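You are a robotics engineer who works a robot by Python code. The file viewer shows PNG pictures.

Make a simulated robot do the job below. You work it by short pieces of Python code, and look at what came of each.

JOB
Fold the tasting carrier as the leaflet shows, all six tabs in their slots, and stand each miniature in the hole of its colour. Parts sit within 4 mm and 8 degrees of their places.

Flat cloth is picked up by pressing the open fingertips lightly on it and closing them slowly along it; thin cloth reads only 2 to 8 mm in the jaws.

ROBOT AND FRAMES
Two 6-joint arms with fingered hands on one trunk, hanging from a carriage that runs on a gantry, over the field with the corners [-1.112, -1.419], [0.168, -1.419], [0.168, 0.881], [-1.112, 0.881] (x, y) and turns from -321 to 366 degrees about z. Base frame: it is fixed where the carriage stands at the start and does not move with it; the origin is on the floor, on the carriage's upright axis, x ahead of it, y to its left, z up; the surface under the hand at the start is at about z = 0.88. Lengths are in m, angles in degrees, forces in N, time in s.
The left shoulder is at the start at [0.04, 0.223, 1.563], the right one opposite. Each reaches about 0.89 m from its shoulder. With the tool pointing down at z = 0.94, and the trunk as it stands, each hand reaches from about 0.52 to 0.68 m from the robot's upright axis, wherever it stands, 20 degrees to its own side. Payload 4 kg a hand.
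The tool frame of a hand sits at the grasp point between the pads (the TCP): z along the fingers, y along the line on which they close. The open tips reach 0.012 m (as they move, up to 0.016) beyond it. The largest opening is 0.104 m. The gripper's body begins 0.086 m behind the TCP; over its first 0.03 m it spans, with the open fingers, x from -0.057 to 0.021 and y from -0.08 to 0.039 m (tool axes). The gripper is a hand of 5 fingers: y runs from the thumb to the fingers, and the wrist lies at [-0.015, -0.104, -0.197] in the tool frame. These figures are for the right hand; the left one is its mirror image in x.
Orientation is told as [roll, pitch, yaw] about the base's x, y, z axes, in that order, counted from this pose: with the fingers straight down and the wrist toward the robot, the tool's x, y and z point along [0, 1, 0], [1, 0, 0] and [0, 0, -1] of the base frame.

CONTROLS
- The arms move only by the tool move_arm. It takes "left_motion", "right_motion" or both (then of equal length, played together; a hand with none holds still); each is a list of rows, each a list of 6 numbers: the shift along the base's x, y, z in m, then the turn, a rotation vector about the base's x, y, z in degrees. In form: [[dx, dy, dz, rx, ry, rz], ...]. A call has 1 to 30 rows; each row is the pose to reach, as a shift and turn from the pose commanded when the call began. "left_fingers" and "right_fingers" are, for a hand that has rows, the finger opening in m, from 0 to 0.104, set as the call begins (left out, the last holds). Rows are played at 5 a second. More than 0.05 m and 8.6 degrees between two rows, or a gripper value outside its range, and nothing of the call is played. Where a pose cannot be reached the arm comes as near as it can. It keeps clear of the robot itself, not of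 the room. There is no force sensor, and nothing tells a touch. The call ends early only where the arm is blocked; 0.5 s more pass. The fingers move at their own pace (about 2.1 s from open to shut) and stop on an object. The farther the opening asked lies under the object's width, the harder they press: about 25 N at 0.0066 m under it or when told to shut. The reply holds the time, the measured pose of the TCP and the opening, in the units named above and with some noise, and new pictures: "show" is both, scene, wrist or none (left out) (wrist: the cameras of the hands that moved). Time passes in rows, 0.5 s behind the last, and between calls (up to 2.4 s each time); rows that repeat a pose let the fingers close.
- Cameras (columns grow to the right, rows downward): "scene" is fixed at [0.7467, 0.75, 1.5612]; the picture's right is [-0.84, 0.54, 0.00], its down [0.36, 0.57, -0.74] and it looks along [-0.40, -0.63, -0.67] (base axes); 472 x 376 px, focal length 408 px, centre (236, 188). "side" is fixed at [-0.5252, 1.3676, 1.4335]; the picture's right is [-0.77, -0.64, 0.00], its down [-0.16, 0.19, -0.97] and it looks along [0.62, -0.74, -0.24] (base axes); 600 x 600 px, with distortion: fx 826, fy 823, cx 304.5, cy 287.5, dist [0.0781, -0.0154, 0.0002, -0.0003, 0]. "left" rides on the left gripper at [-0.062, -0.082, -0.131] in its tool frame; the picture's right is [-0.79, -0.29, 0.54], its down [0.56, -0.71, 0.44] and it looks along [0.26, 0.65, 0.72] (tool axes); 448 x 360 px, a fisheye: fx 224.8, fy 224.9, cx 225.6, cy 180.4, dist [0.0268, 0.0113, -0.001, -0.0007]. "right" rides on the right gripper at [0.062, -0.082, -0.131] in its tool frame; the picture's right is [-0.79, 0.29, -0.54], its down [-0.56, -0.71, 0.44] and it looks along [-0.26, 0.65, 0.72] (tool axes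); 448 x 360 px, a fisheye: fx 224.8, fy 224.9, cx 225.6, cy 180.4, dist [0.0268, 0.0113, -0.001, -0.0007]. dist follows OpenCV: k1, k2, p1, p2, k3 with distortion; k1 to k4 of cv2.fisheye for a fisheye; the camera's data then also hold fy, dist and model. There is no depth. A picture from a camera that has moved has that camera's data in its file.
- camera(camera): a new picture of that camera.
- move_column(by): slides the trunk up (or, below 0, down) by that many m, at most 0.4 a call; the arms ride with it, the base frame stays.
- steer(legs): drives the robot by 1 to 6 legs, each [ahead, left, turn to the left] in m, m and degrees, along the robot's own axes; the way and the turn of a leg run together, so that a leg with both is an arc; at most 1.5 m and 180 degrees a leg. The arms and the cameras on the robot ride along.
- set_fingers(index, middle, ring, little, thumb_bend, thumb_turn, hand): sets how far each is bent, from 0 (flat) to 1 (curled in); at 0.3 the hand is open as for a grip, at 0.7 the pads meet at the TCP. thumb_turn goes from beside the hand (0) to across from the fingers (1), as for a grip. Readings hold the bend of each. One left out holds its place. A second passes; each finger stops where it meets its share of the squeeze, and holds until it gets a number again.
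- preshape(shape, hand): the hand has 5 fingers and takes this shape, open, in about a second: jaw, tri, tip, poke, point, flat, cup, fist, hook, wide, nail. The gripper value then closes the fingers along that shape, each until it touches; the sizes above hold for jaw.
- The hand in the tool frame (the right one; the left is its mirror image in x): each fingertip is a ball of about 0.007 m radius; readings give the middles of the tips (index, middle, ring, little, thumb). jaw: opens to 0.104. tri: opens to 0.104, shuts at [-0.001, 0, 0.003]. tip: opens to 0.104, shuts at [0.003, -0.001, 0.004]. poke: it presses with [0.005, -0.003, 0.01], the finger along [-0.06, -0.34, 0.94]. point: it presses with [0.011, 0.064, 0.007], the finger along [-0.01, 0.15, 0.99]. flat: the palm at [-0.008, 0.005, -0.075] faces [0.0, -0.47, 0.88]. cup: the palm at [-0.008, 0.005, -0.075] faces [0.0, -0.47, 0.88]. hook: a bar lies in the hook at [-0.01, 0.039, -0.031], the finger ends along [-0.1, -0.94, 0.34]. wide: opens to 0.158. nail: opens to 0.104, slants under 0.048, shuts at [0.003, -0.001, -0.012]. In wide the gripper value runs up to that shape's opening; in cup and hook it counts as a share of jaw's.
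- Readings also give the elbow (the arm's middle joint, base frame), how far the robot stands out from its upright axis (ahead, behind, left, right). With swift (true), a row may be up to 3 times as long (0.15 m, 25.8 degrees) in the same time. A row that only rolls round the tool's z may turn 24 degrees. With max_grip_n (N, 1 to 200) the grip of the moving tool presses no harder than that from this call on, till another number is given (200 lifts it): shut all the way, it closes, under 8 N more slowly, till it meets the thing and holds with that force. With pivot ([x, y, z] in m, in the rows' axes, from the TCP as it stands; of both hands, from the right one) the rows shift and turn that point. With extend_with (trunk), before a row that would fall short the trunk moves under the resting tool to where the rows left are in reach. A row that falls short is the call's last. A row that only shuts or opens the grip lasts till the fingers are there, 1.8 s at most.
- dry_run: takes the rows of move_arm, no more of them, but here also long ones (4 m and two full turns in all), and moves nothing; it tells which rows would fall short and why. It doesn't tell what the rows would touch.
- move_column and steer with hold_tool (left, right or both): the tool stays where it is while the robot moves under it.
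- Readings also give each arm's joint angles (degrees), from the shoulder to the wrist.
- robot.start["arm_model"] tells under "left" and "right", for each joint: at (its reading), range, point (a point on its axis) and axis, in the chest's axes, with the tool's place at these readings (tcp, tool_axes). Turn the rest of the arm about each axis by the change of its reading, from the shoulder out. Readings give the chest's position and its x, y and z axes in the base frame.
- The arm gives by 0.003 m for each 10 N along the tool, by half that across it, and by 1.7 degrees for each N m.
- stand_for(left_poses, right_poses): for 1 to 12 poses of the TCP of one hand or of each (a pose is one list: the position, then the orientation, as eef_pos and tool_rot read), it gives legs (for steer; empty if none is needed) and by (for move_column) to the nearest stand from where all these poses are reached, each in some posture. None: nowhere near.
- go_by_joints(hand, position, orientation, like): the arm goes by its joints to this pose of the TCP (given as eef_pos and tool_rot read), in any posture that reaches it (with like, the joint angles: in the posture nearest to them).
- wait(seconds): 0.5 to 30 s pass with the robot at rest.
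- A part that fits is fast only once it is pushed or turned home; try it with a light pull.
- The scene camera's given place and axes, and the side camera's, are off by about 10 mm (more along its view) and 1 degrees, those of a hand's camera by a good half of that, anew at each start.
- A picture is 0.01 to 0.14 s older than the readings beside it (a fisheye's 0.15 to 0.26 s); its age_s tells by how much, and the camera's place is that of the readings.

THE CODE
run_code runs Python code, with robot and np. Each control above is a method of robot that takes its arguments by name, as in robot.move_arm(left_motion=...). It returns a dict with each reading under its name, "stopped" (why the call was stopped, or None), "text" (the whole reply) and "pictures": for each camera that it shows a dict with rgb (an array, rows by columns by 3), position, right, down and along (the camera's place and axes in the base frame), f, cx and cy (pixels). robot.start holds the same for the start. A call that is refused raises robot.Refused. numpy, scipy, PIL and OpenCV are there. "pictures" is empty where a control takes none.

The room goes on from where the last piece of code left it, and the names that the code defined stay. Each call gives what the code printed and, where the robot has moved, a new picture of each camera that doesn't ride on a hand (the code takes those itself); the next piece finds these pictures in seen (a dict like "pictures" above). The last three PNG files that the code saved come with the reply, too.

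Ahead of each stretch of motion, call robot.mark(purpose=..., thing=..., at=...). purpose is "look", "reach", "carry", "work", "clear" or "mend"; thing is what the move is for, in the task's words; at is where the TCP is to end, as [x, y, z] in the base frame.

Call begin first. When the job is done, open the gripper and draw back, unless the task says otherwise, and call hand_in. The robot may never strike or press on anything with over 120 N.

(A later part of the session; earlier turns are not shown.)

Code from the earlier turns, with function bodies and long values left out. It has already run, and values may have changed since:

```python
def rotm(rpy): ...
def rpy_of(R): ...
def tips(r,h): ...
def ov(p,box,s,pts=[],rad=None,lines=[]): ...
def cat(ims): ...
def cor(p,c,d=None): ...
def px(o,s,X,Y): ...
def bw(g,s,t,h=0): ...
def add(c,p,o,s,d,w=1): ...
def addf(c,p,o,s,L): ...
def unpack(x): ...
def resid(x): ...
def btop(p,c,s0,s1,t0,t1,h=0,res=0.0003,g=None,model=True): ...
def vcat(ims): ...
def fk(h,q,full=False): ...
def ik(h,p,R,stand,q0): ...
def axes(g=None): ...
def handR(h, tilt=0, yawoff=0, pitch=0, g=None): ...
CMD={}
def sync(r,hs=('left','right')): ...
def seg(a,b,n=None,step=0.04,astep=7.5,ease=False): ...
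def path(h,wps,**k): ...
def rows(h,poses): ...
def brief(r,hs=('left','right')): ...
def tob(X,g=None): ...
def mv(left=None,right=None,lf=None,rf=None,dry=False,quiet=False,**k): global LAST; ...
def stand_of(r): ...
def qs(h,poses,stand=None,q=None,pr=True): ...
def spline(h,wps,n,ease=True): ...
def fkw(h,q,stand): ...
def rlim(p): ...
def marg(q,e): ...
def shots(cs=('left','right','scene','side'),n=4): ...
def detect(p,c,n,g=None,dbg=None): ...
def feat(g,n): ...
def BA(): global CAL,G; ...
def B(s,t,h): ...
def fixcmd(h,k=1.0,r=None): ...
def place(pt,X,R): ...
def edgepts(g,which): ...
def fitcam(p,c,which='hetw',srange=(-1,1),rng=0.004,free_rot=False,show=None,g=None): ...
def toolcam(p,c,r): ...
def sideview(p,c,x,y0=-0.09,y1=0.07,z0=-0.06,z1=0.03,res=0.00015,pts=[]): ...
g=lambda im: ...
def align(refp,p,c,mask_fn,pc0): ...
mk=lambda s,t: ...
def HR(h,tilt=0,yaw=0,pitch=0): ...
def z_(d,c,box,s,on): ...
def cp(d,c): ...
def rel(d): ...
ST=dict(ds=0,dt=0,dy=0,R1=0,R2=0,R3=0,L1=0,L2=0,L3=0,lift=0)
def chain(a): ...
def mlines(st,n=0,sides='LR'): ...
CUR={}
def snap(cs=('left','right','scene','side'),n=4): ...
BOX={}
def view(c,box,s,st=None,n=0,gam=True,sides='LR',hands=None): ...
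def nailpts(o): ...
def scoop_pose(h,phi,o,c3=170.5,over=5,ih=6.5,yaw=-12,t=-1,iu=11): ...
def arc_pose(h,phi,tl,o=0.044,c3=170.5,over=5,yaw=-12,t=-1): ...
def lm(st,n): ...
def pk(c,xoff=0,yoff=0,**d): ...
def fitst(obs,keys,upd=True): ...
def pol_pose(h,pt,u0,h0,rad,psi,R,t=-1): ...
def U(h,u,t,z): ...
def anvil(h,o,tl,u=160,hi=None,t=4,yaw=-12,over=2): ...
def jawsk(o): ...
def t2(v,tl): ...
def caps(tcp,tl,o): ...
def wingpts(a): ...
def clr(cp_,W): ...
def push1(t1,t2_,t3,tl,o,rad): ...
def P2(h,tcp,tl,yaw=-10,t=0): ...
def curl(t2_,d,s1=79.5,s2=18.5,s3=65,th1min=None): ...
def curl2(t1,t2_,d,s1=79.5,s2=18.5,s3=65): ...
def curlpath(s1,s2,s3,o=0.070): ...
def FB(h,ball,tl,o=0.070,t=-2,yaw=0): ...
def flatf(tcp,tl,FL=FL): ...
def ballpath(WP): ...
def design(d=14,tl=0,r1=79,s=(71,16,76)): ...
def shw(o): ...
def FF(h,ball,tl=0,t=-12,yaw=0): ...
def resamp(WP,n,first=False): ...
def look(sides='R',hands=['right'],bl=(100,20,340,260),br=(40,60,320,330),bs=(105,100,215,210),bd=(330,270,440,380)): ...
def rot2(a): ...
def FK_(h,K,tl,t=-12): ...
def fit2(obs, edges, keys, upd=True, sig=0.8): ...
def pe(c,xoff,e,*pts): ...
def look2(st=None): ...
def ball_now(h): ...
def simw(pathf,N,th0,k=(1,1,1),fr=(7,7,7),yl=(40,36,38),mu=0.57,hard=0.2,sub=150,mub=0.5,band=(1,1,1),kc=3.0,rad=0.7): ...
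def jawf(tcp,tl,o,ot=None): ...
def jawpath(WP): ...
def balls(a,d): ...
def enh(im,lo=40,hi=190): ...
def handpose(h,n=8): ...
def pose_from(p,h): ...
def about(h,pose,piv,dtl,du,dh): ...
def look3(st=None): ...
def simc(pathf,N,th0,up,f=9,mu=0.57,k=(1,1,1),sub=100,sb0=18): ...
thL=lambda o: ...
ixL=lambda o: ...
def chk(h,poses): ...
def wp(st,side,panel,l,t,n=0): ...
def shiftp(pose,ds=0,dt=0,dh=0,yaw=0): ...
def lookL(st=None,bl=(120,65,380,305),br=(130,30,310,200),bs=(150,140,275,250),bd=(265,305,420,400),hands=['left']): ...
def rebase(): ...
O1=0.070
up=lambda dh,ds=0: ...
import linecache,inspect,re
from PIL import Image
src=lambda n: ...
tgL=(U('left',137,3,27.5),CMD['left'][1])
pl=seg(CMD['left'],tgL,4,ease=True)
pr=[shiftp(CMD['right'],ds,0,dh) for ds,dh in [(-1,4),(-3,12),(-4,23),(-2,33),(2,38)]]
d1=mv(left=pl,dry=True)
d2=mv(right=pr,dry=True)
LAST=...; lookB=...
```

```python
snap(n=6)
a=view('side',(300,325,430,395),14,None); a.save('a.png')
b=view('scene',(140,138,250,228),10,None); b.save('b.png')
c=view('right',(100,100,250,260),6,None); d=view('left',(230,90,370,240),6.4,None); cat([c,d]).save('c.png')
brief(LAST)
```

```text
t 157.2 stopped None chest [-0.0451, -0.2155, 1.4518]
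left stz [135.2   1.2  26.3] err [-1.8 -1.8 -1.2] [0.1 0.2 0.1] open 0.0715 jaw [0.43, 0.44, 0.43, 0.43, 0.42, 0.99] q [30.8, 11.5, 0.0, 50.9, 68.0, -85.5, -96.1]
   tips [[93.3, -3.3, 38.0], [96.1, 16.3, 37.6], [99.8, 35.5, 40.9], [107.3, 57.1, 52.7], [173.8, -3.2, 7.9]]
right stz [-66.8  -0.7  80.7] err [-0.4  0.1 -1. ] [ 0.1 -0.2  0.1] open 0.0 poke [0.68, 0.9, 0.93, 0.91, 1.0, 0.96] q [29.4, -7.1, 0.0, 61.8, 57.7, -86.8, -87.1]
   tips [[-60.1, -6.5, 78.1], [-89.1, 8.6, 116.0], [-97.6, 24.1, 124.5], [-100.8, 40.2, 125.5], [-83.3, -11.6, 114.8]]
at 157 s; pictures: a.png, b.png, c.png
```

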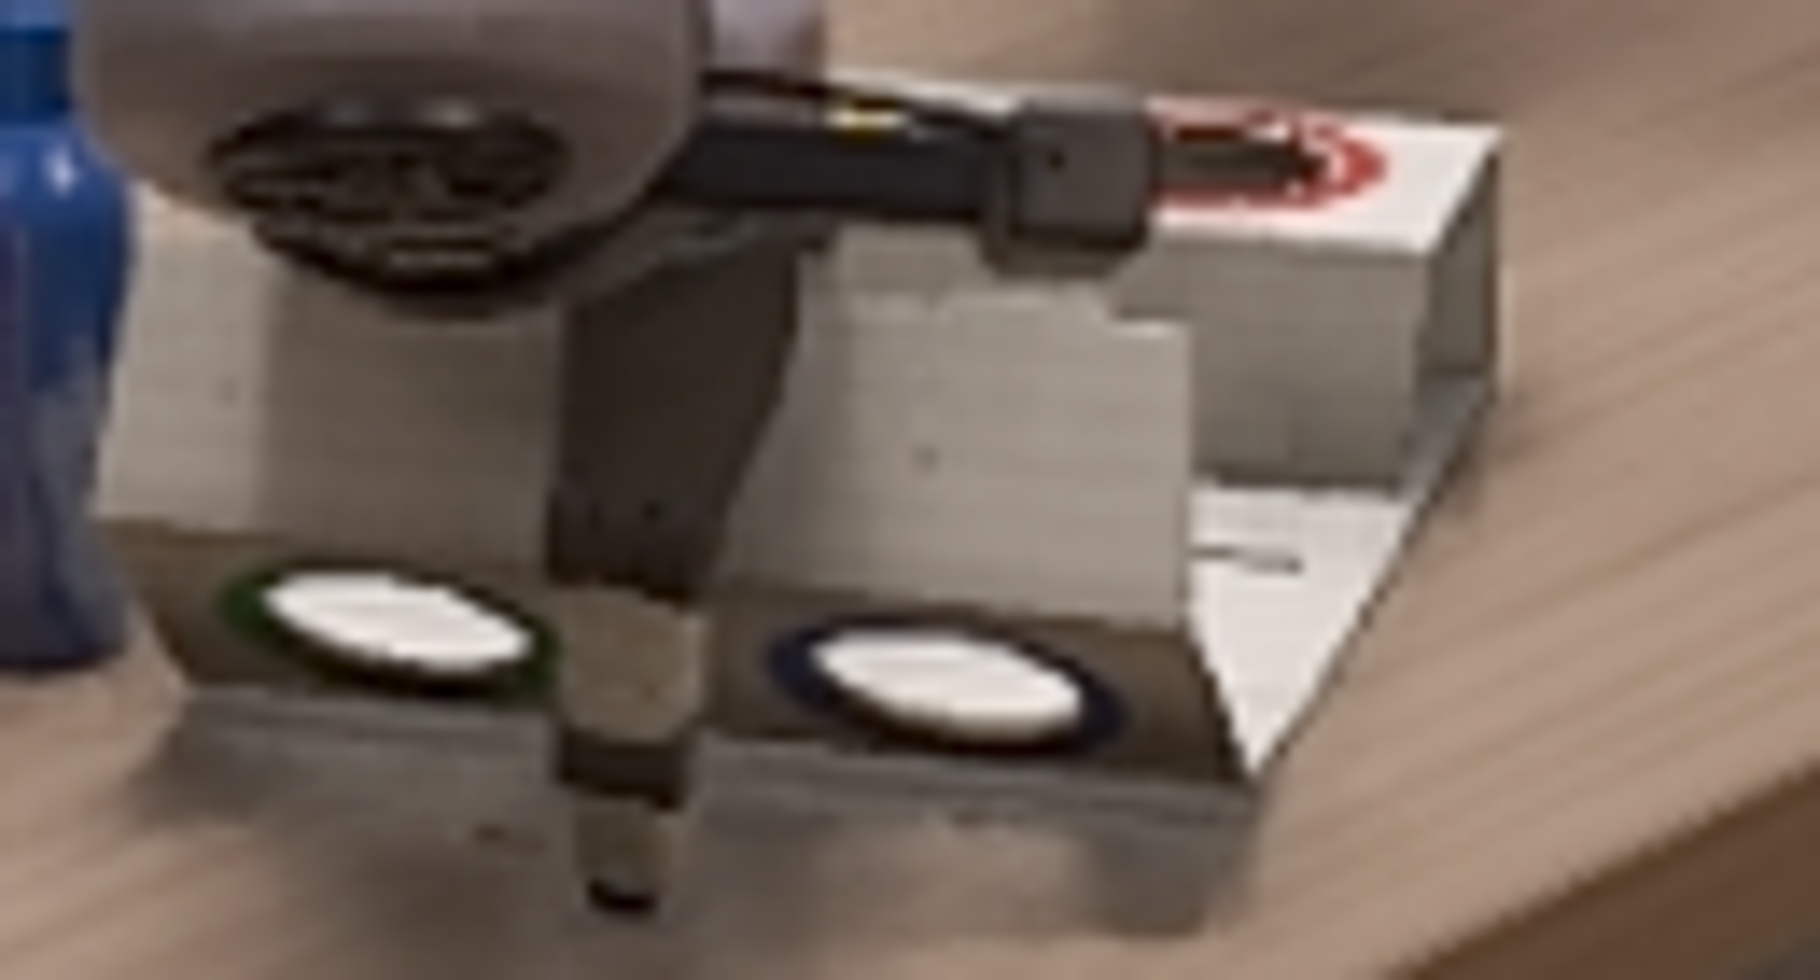

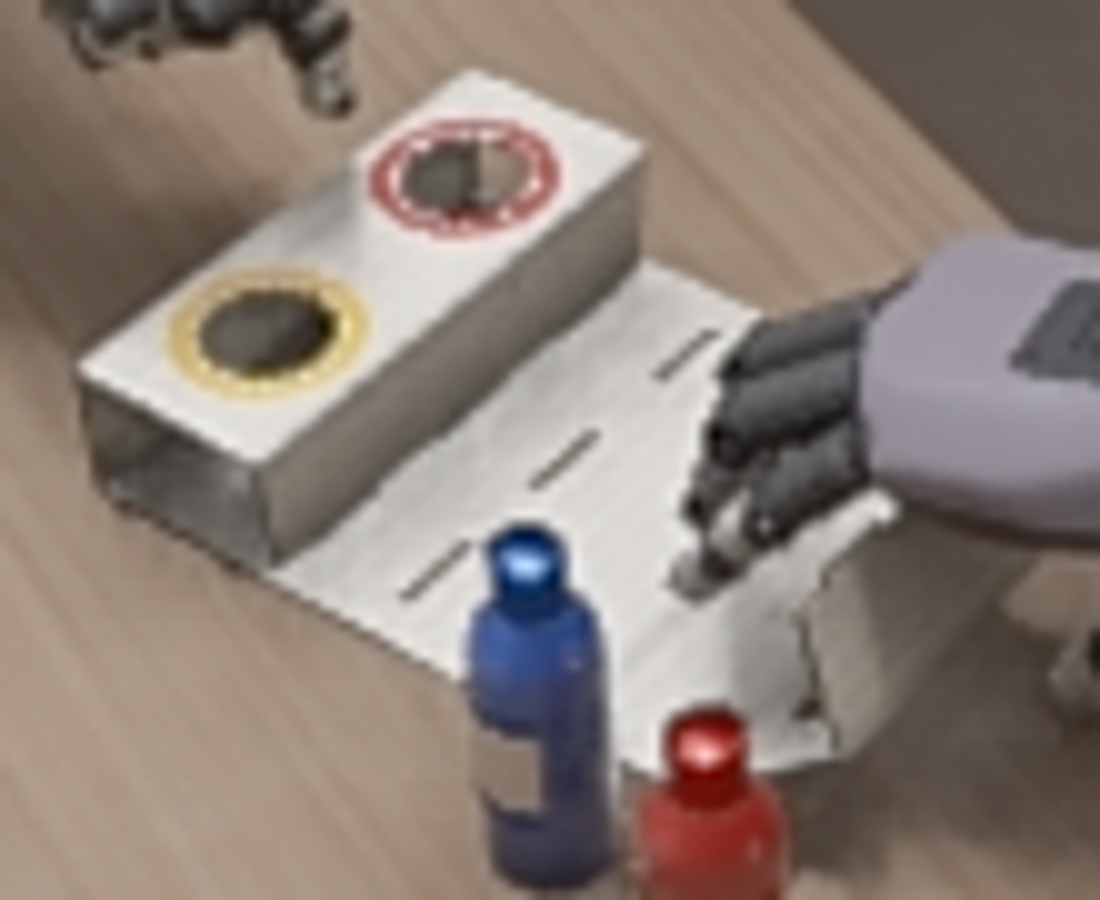

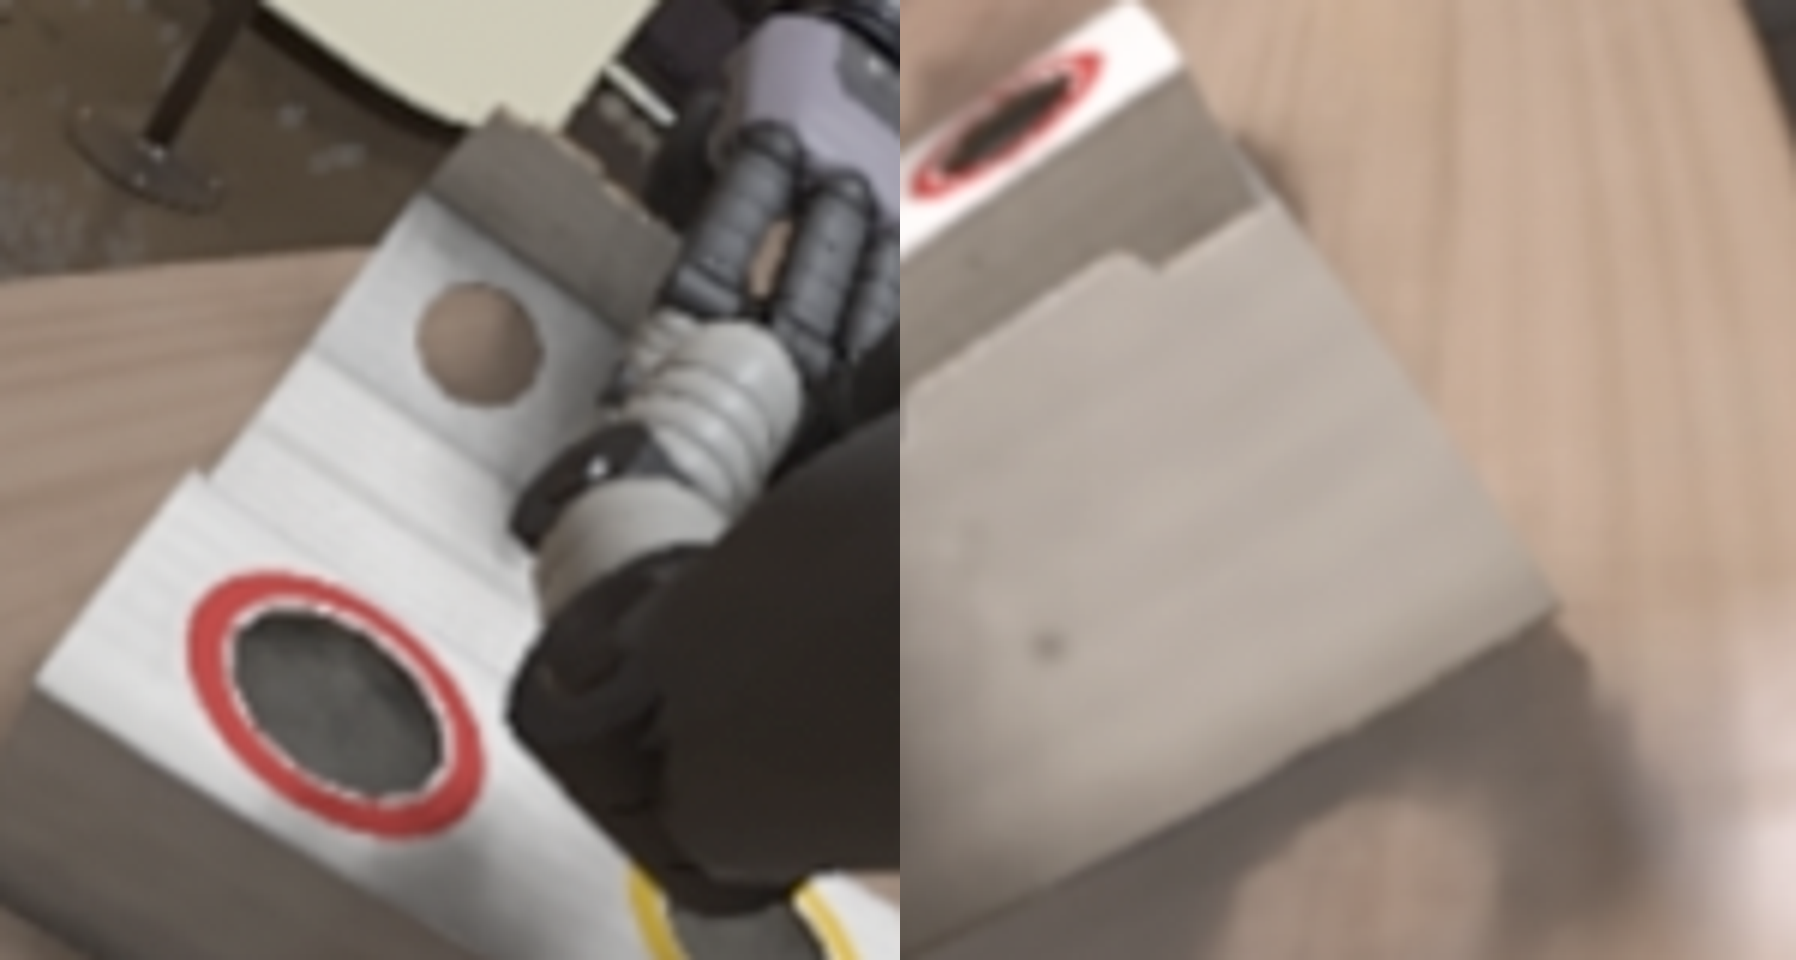

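```python
BOX['side']=((300,325,430,395),14);BOX['scene']=((140,138,250,228),10);BOX['right']=((100,100,250,260),6);BOX['left']=((230,90,370,240),6.4)
obs=pk('side',c3_L_N_o=(1190,628),c3_L_F_o=(92,522),c2_L_N_o=(1258,790),c2_L_F_o=(188,688),h_L_N_o=(948,686),h_L_F_o=(398,624),e_L_N_m=(1190,328),c2_R_N_o=(1506,128),c3_R_N_o=(1425,252))
obs+=pk('scene',h_R_N_o=(465,178),h_R_F_o=(267,332),s_L_N_i=(686,355),s_L_M_i=(565,460),s_L_F_i=(436,570),c2_R_F_o=(78,368),c2_R_N_o=(472,68),c3_R_N_o=(646,146),c3_R_F_o=(255,466))
obs+=pk('right',h_L_N_i=(480,343),h_R_N_o=(338,705),c2_R_N_o=(35,683),c3_R_N_o=(197,468),c3_L_N_i=(420,190),c2_L_N_i=(310,345),e_L_N_m=(500,108))
obs+=pk('left',900,c3_L_N_o=(1560,607),h_R_N_o=(1007,125),c3_R_N_o=(1186,65),e_L_N_o=(1270,200))
fit2(obs,[],['ds','dt','dy','pi','L1','L2','L3'],upd=False)
fit2(obs,[],['ds','dt','dy','L1','L2','L3'])
a=[ST['L'+k] for k in '123']; W=wingpts(a)[0]
print([round(clr(c,W),1) for c in caps(np.array([135.2-ST['ds'],26.3]),-21,0.0715)])
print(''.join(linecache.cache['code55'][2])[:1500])
```

```text
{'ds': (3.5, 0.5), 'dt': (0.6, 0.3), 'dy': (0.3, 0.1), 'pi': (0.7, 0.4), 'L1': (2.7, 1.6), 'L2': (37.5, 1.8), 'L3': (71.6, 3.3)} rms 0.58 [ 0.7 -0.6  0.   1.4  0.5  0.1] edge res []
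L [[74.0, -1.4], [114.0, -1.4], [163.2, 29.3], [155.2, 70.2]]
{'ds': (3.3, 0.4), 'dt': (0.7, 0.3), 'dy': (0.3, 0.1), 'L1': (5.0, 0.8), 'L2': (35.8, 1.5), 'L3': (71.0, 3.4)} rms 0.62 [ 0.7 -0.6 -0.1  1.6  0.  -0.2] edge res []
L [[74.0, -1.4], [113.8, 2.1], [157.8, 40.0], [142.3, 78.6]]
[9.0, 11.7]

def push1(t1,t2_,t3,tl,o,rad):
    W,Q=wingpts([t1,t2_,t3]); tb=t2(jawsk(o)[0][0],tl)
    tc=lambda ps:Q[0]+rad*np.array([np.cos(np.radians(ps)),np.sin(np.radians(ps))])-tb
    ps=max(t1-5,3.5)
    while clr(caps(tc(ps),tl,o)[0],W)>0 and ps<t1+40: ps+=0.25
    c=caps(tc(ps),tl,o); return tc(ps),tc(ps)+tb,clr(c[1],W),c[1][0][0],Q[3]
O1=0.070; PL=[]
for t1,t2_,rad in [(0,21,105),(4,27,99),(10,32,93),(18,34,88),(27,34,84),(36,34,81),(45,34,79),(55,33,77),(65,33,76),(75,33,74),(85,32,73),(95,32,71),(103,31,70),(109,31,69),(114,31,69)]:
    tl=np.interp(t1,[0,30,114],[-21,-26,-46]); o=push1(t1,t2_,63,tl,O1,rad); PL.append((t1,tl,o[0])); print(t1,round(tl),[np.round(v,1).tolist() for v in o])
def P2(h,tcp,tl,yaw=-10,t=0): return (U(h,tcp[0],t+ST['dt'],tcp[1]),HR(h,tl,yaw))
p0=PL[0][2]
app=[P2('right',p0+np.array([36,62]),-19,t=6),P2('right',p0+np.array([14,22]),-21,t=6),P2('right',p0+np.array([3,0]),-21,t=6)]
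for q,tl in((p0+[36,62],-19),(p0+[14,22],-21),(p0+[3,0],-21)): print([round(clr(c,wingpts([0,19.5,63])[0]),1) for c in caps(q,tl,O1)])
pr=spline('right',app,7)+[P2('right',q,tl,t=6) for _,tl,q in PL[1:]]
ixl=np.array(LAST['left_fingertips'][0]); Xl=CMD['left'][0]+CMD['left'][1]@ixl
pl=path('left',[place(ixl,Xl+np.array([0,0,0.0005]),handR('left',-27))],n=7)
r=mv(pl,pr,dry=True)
at 157 s; pictures: none, as the robot has not moved
```

```python
ST.update(ds=3.4,dt=0.6,dy=0.3,L1=4,L2=36.5,L3=71,pi=0); rebase()
PK=np.array([0.006,0.0047,0.0053])
def rcaps(u0=30,h0=46,tl=-27):
    J=[np.array(v,float) for v in[(4.7,5.3),(14,-11),(24,-34),(25,-78),(10,-125)]]; Rr=[7,8.5,10,12,25]
    pts=np.concatenate([np.linspace(J[i],J[i+1],8) for i in range(4)]); rr=np.concatenate([np.linspace(Rr[i],Rr[i+1],8) for i in range(4)])
    P_=np.array([np.array([u0,h0])+t2(v-J[0],tl) for v in pts]); P_[:,0]*=-1; return P_,rr
def cc(a,b): return float((np.linalg.norm(a[0][:,None]-b[0][None],axis=2)-a[1][:,None]-b[1][None]).min())
RT=np.r_[np.linspace((-15,0),(-15,40),20),np.linspace((-15,40),(-75,40),20)]
RC=rcaps(31)
PL=[]
for t1,t2_,rad in [(4,37,86),(9,42,82),(16,46,78),(25,48,75),(35,49,73),(45,49,71),(55,49,70),(65,49,69),(75,49,68),(84,49,67),(91,49,66),(96,49,65.5),(99,49,65)]:
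    tl=np.interp(t1,[4,30,99],[-21,-26,-44]); o=push1(t1,t2_,71,tl,O1,rad); PL.append((t1,tl,o[0])); W,Q=wingpts([t1,t2_,71]); c=caps(o[0],tl,O1)
    print(t1,round(tl),[np.round(v,1).tolist() for v in o],'d on B',round(float((o[1]-Q[1])@(Q[2]-Q[1])/58),1),'L-R',round(cc(c[1],RC),1),'W-R',round(clr(RC,W),1),'W-tube',round(clr((RT,np.zeros(40)),W),1))
```

```text
axis check [0. 0. 0.] 23.226926912851866
4 -21 [[121.9, 22.3], [159.8, 3.9], 16.7, [81.1, 32.3], [142.1, 78.0]] d on B 36.3 L-R 98.9 W-R 106.8 W-tube 87.6
9 -22 [[115.5, 39.2], [153.1, 20.2], 16.7, [74.9, 49.9], [128.0, 85.2]] d on B 36.8 L-R 90.5 W-R 106.8 W-tube 87.6
16 -23 [[105.2, 56.1], [142.4, 36.1], 18.6, [64.9, 67.7], [111.3, 91.3]] d on B 37.4 L-R 79.5 W-R 106.8 W-tube 87.6
25 -25 [[93.0, 70.1], [129.5, 49.0], 19.0, [53.0, 82.9], [93.6, 95.4]] d on B 37.7 L-R 67.6 W-R 106.8 W-tube 87.6
35 -27 [[83.5, 78.4], [119.2, 55.9], 14.3, [44.1, 92.8], [75.1, 96.8]] d on B 35.5 L-R 58.8 W-R 95.6 W-tube 87.6
45 -30 [[74.1, 84.6], [108.7, 60.5], 12.5, [35.3, 100.8], [58.1, 95.5]] d on B 33.1 L-R 50.9 W-R 78.5 W-tube 87.6
55 -33 [[64.2, 90.1], [97.7, 64.5], 14.3, [26.2, 108.1], [41.5, 91.3]] d on B 32.0 L-R 43.7 W-R 61.7 W-tube 74.9
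65 -35 [[54.0, 93.6], [86.3, 66.5], 22.0, [16.9, 113.3], [25.9, 84.2]] d on B 30.8 L-R 36.9 W-R 46.1 W-tube 58.8
75 -38 [[43.9, 95.2], [74.9, 66.6], 33.2, [7.7, 116.5], [11.7, 74.6]] d on B 29.6 L-R 29.7 W-R 32.0 W-tube 42.3
84 -40 [[35.4, 94.9], [65.3, 65.0], 40.9, [0.1, 117.6], [0.6, 63.9]] d on B 28.3 L-R 23.2 W-R 20.8 W-tube 27.1
91 -42 [[29.2, 93.4], [58.0, 62.6], 44.7, [-5.4, 117.3], [-6.8, 54.5]] d on B 27.2 L-R 18.1 W-R 14.6 W-tube 15.2
96 -43 [[25.1, 92.1], [53.2, 60.7], 46.5, [-8.9, 116.8], [-11.3, 47.2]] d on B 26.4 L-R 14.6 W-R 11.0 W-tube 6.7
99 -44 [[22.7, 91.0], [50.4, 59.2], 47.3, [-10.9, 116.1], [-13.8, 42.7]] d on B 25.8 L-R 12.5 W-R 9.1 W-tube 1.5
at 157 s; pictures: none, as the robot has not moved
```

```python
prs=place(PK,U('right',30,0,42.5),HR('right',-27,0))
pr=spline('right',[shiftp(prs,-9,-1,26),shiftp(prs,0,0,11)],4)+[shiftp(prs,0,0,d) for d in(5.5,2,0)]
print([np.round(tob(p+R@PK)*1000,1).tolist() for p,R in pr])
d=mv(right=pr,dry=True)
if 'every row' in d['text']:
    robot.mark(purpose='reach',thing='top of the right tube, to hold the blank down',at=[float(v) for v in prs[0]])
    r=mv(right=pr); brief(r,['left']); print(r['right_fingertips'][0])
    snap(n=4); lookB(ST)
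```

```text
[[-53.5, -4.8, 76.5], [-42.5, -1.8, 71.5], [-34.5, -0.3, 62.5], [-30.0, -0.0, 53.5], [-30.0, -0.0, 48.0], [-30.0, -0.0, 44.5], [-30.0, -0.0, 42.5]]
every row is in reach
right fingertips at the last pose, as now bent (base frame): [[0.435, 0.019, 0.924], [0.462, -0.002, 0.962], [0.479, -0.002, 0.97], [0.496, 0.001, 0.971], [0.441, -0.004, 0.96]]
t 159.0 stopped None chest [-0.0449, -0.2158, 1.452]
  ! right joints allow a turn about the tool's z of: [30.0, 0.0]
right stz [-37.7   6.8  48.8] err [-1.1  0.8  3.7] [ 0.3 -0.   0.1] open 0.0 poke [0.71, 0.93, 0.95, 0.96, 1.0, 1.0] q [38.4, -9.2, 0.0, 39.5, 58.4, -79.6, -98.1]
   tips [[-35.3, 1.3, 47.0], [-62.9, 16.9, 88.9], [-69.2, 33.3, 94.3], [-76.2, 48.7, 100.1], [-59.6, 0.3, 84.1]]
t 159.0 stopped None chest [-0.0449, -0.2158, 1.452]
  ! right joints allow a turn about the tool's z of: [30.0, 0.0]
left stz [132.3   2.7  27. ] err [-1.3 -0.4 -0.5] [0.1 0.2 0.1] open 0.0728 jaw [0.43, 0.44, 0.43, 0.43, 0.42, 0.99] q [30.8, 11.5, 0.0, 50.9, 68.0, -85.5, -96.1]
   tips [[90.4, -2.0, 38.7], [93.1, 17.6, 38.3], [96.7, 36.8, 41.6], [104.1, 58.4, 53.4], [170.9, -1.5, 8.6]]
[0.0055, 0.0013, 0.0027]
at 159 s; pictures: scene, side, a.png, b.png
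```

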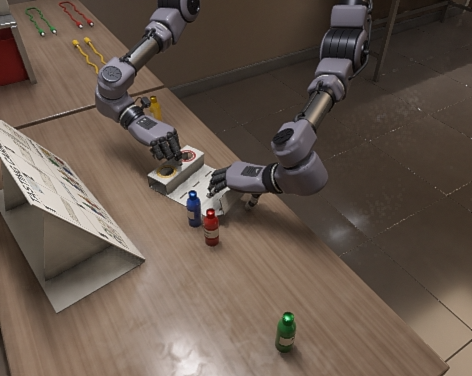

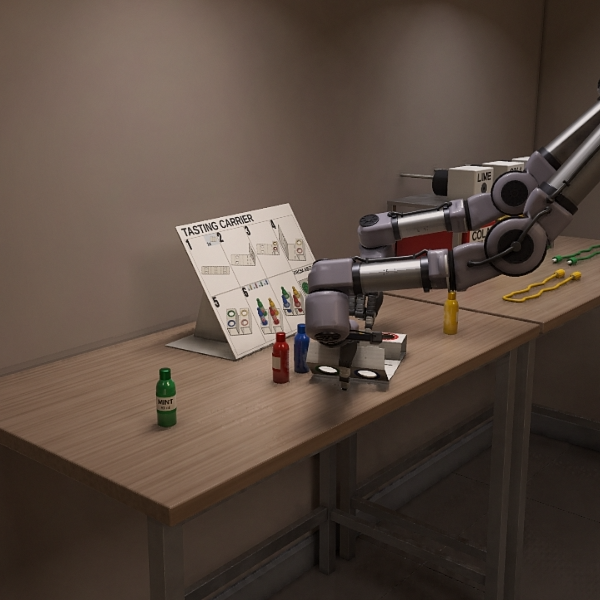

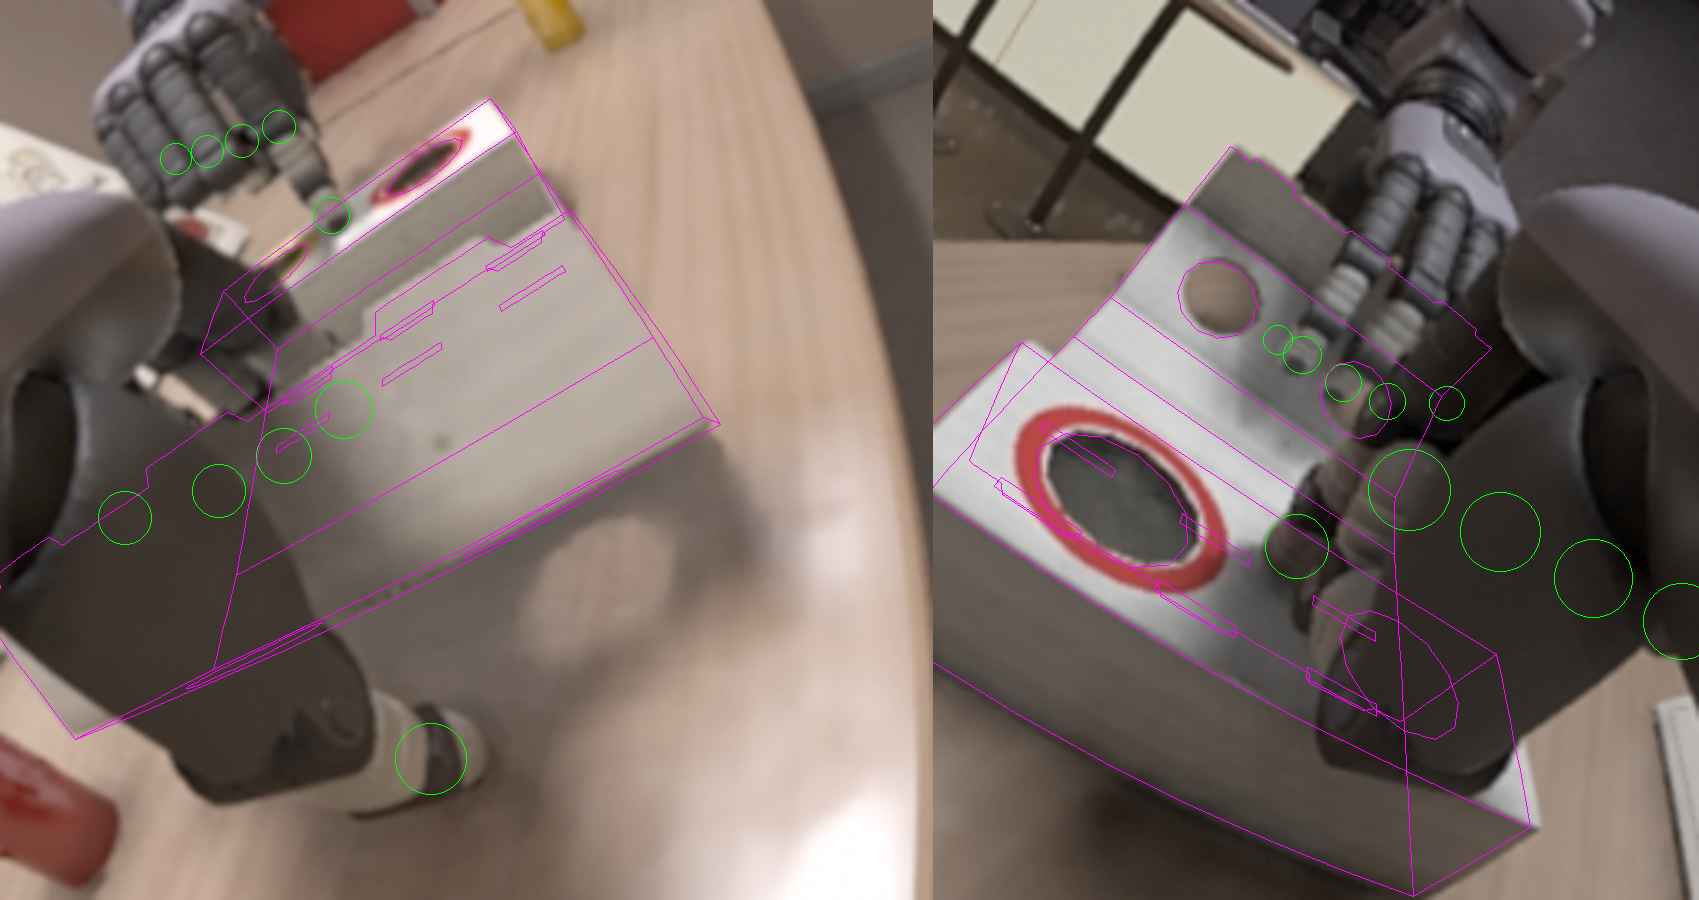

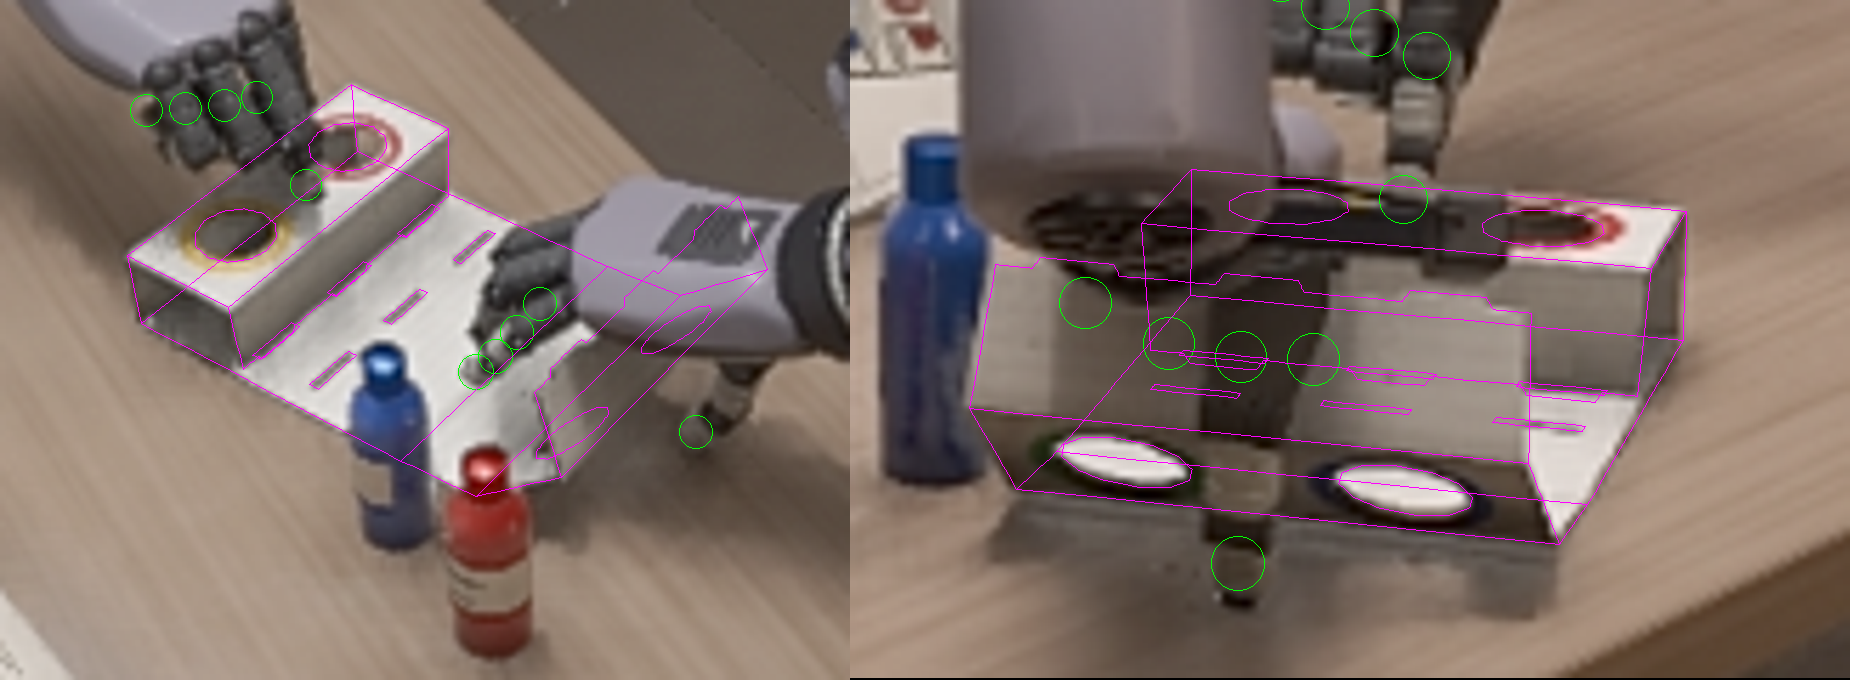

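```python
pl=[P2('left',(128,29),-21,-11.5,3)]+[P2('left',q+np.array([1.0,0.5]),tl,-10,3) for _,tl,q in PL[1:12]]
d=mv(left=pl,dry=True)
if 'every row' in d['text']:
    robot.mark(purpose='work',thing='left wing: fold it up and over at the inner crease',at=[float(v) for v in pl[-1][0]])
    r=mv(left=pl); brief(r,['right'])
    ST.update(L1=96,L2=49,L3=71)
    snap(n=6); lookB(ST,bl=(100,60,360,320),br=(100,40,330,290),bs=(125,115,255,235),bd=(310,285,440,390))
```

```text
every row is in reach
left fingertips at the last pose, as now bent (base frame): [[0.428, 0.037, 0.999], [0.444, 0.048, 0.999], [0.46, 0.06, 1.002], [0.473, 0.081, 1.011], [0.401, 0.095, 0.941]]
t 161.8 stopped None chest [-0.0449, -0.2155, 1.4519]
  ! left joints allow a turn about the tool's z of: [50.0, -90.0]
left stz [25.5  2.6 91.2] err [-0.6 -0.4 -1.4] [-0.1  0.1  0.1] open 0.07 jaw [0.43, 0.44, 0.43, 0.43, 0.43, 0.99] q [24.3, 7.6, 0.0, 62.4, 87.3, -81.9, -91.5]
   tips [[-9.2, -0.9, 117.6], [-5.5, 18.5, 117.1], [0.4, 37.3, 119.6], [13.1, 57.7, 128.8], [51.6, -2.8, 60.5]]
t 161.8 stopped None chest [-0.0449, -0.2155, 1.4519]
  ! left joints allow a turn about the tool's z of: [50.0, -90.0]
right stz [-36.5   7.1  49. ] err [0.1 1.1 3.9] [0.5 0.2 0.3] open 0.0 poke [0.71, 0.93, 0.95, 0.96, 1.0, 1.0] q [38.8, -9.2, 0.0, 38.7, 58.6, -79.5, -98.3]
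   tips [[-34.1, 1.6, 47.2], [-61.7, 17.4, 89.0], [-68.0, 33.9, 94.3], [-75.0, 49.3, 100.0], [-58.4, 0.8, 84.3]]
at 162 s; pictures: scene, side, a.png, b.png
```

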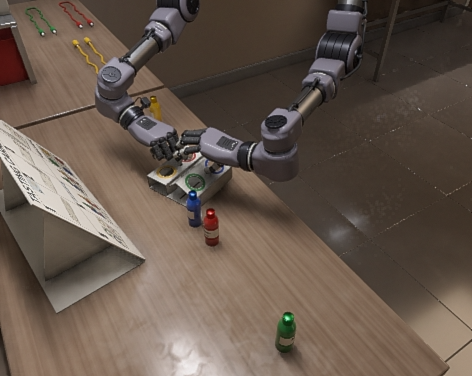

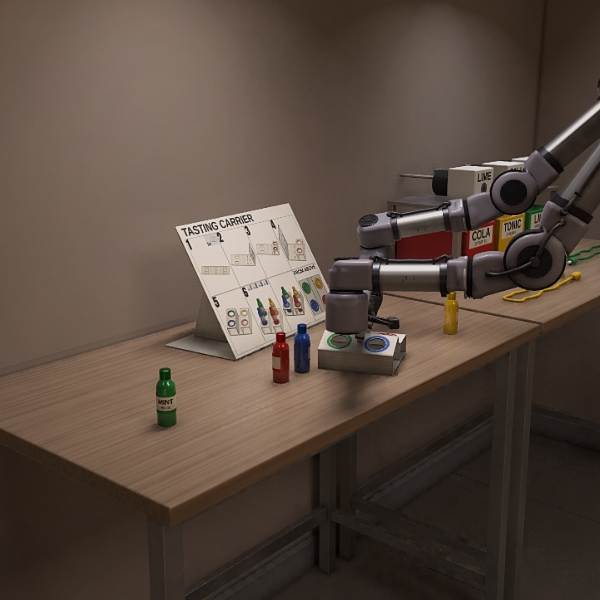

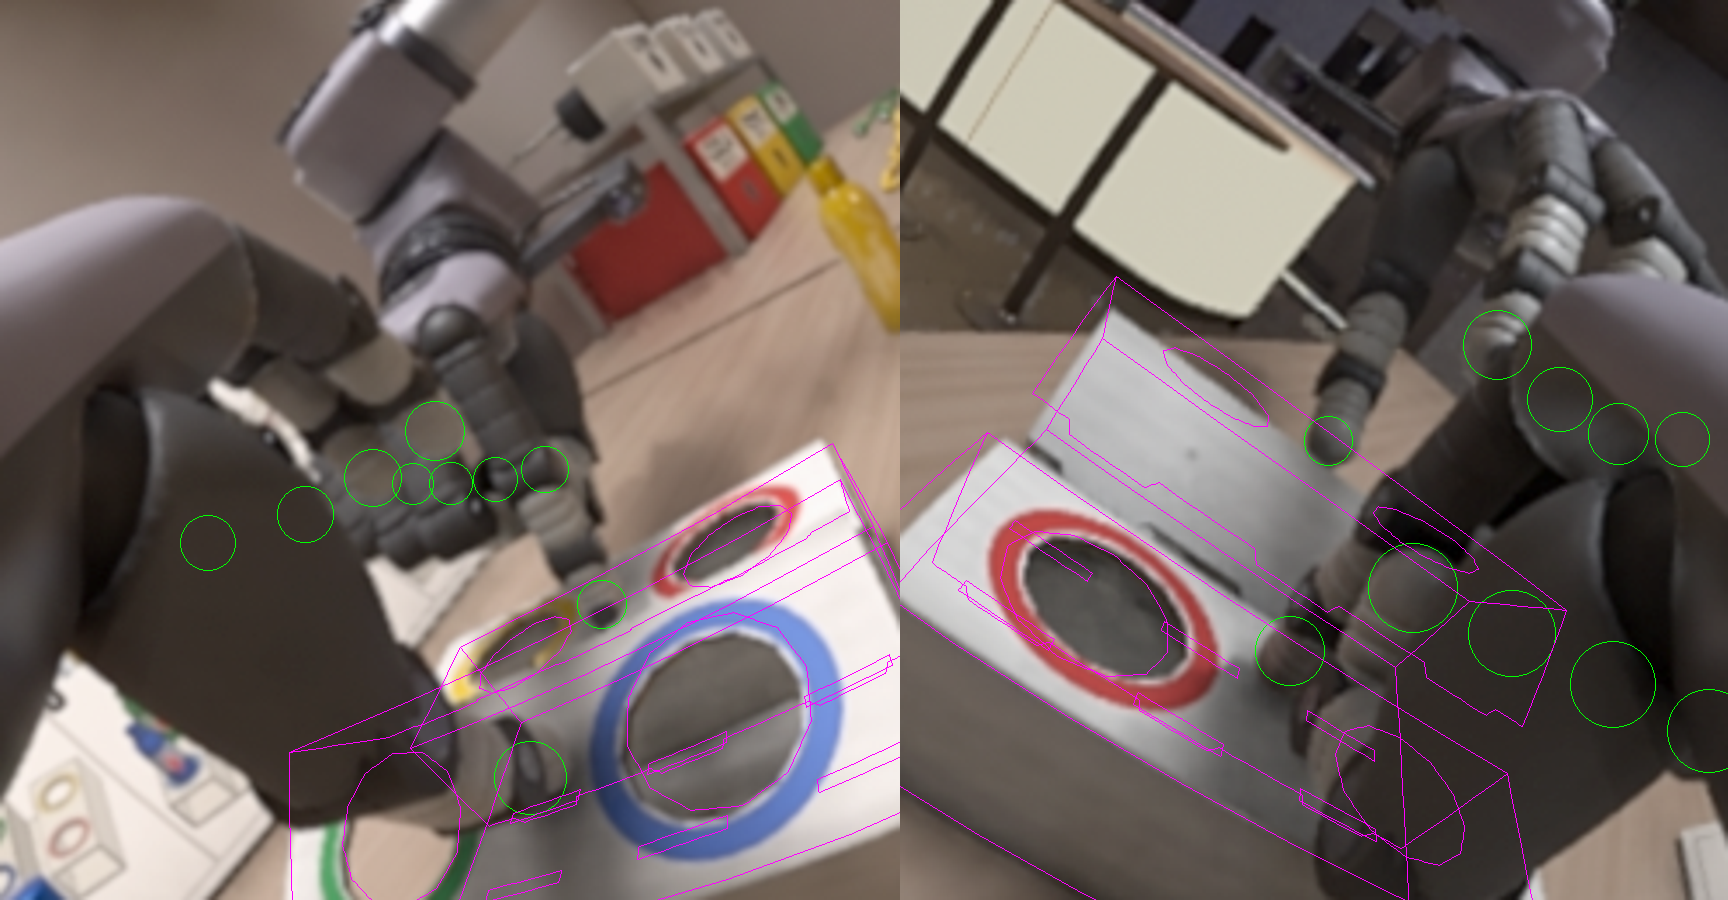

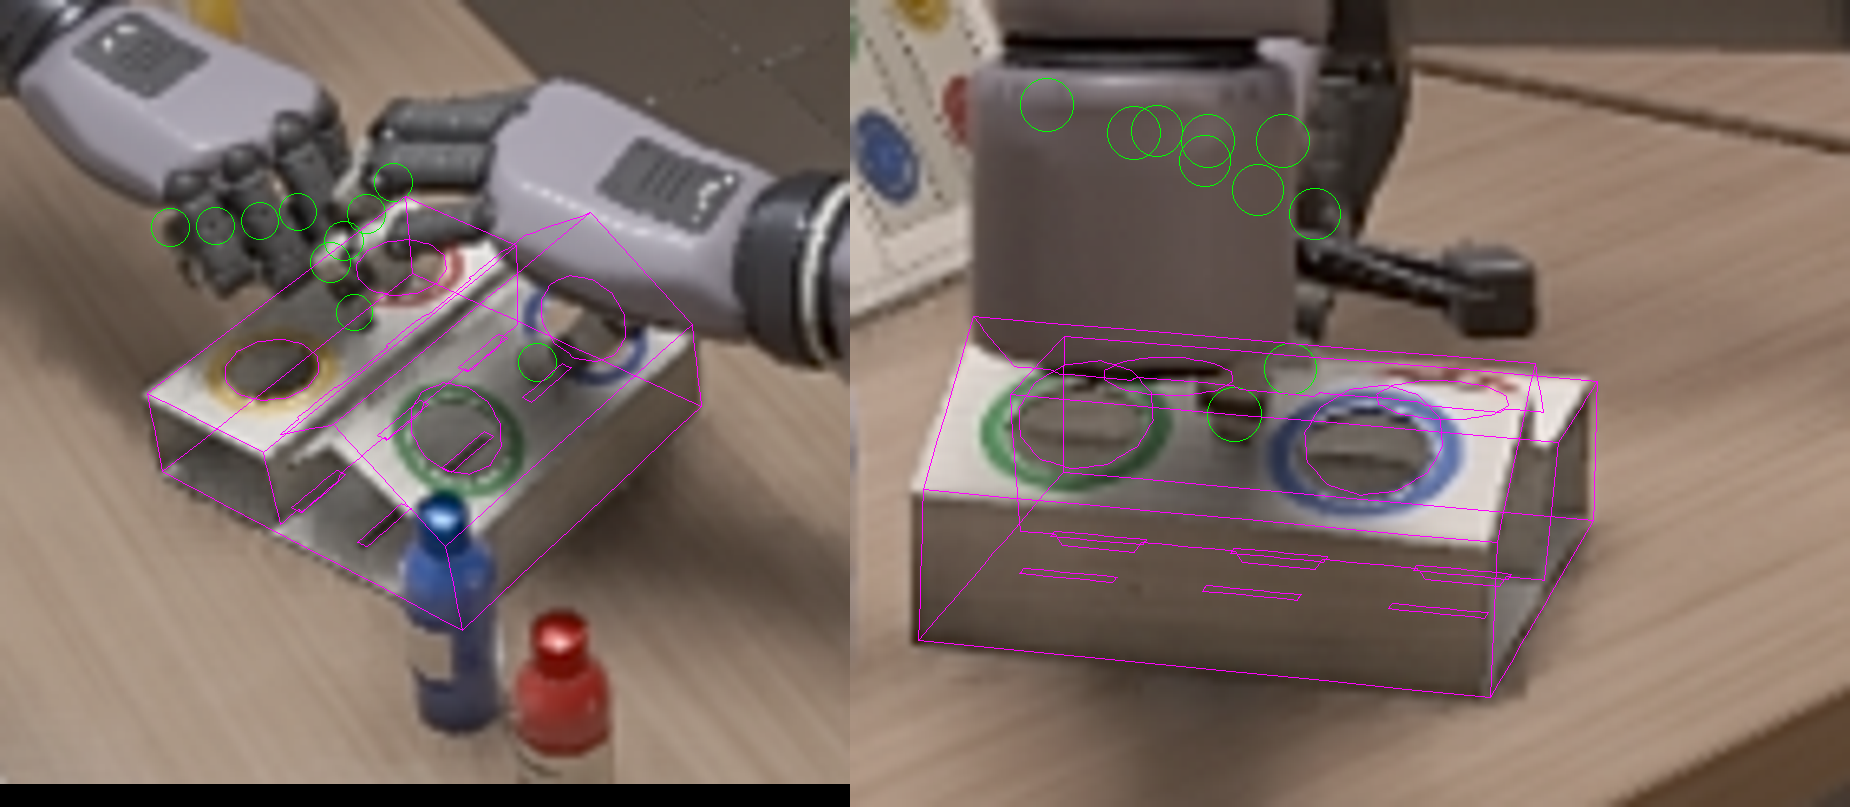

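```python
a=view('side',(310,325,415,385),16,None); a.save('a.png')
b=view('scene',(140,145,240,215),13,None); b.save('b.png')
c=view('right',(95,110,245,250),6,None); d=view('left',(250,170,400,330),5.5,None); cat([c,d]).save('c.png')
```

```text
at 162 s; pictures: a.png, b.png, c.png
```

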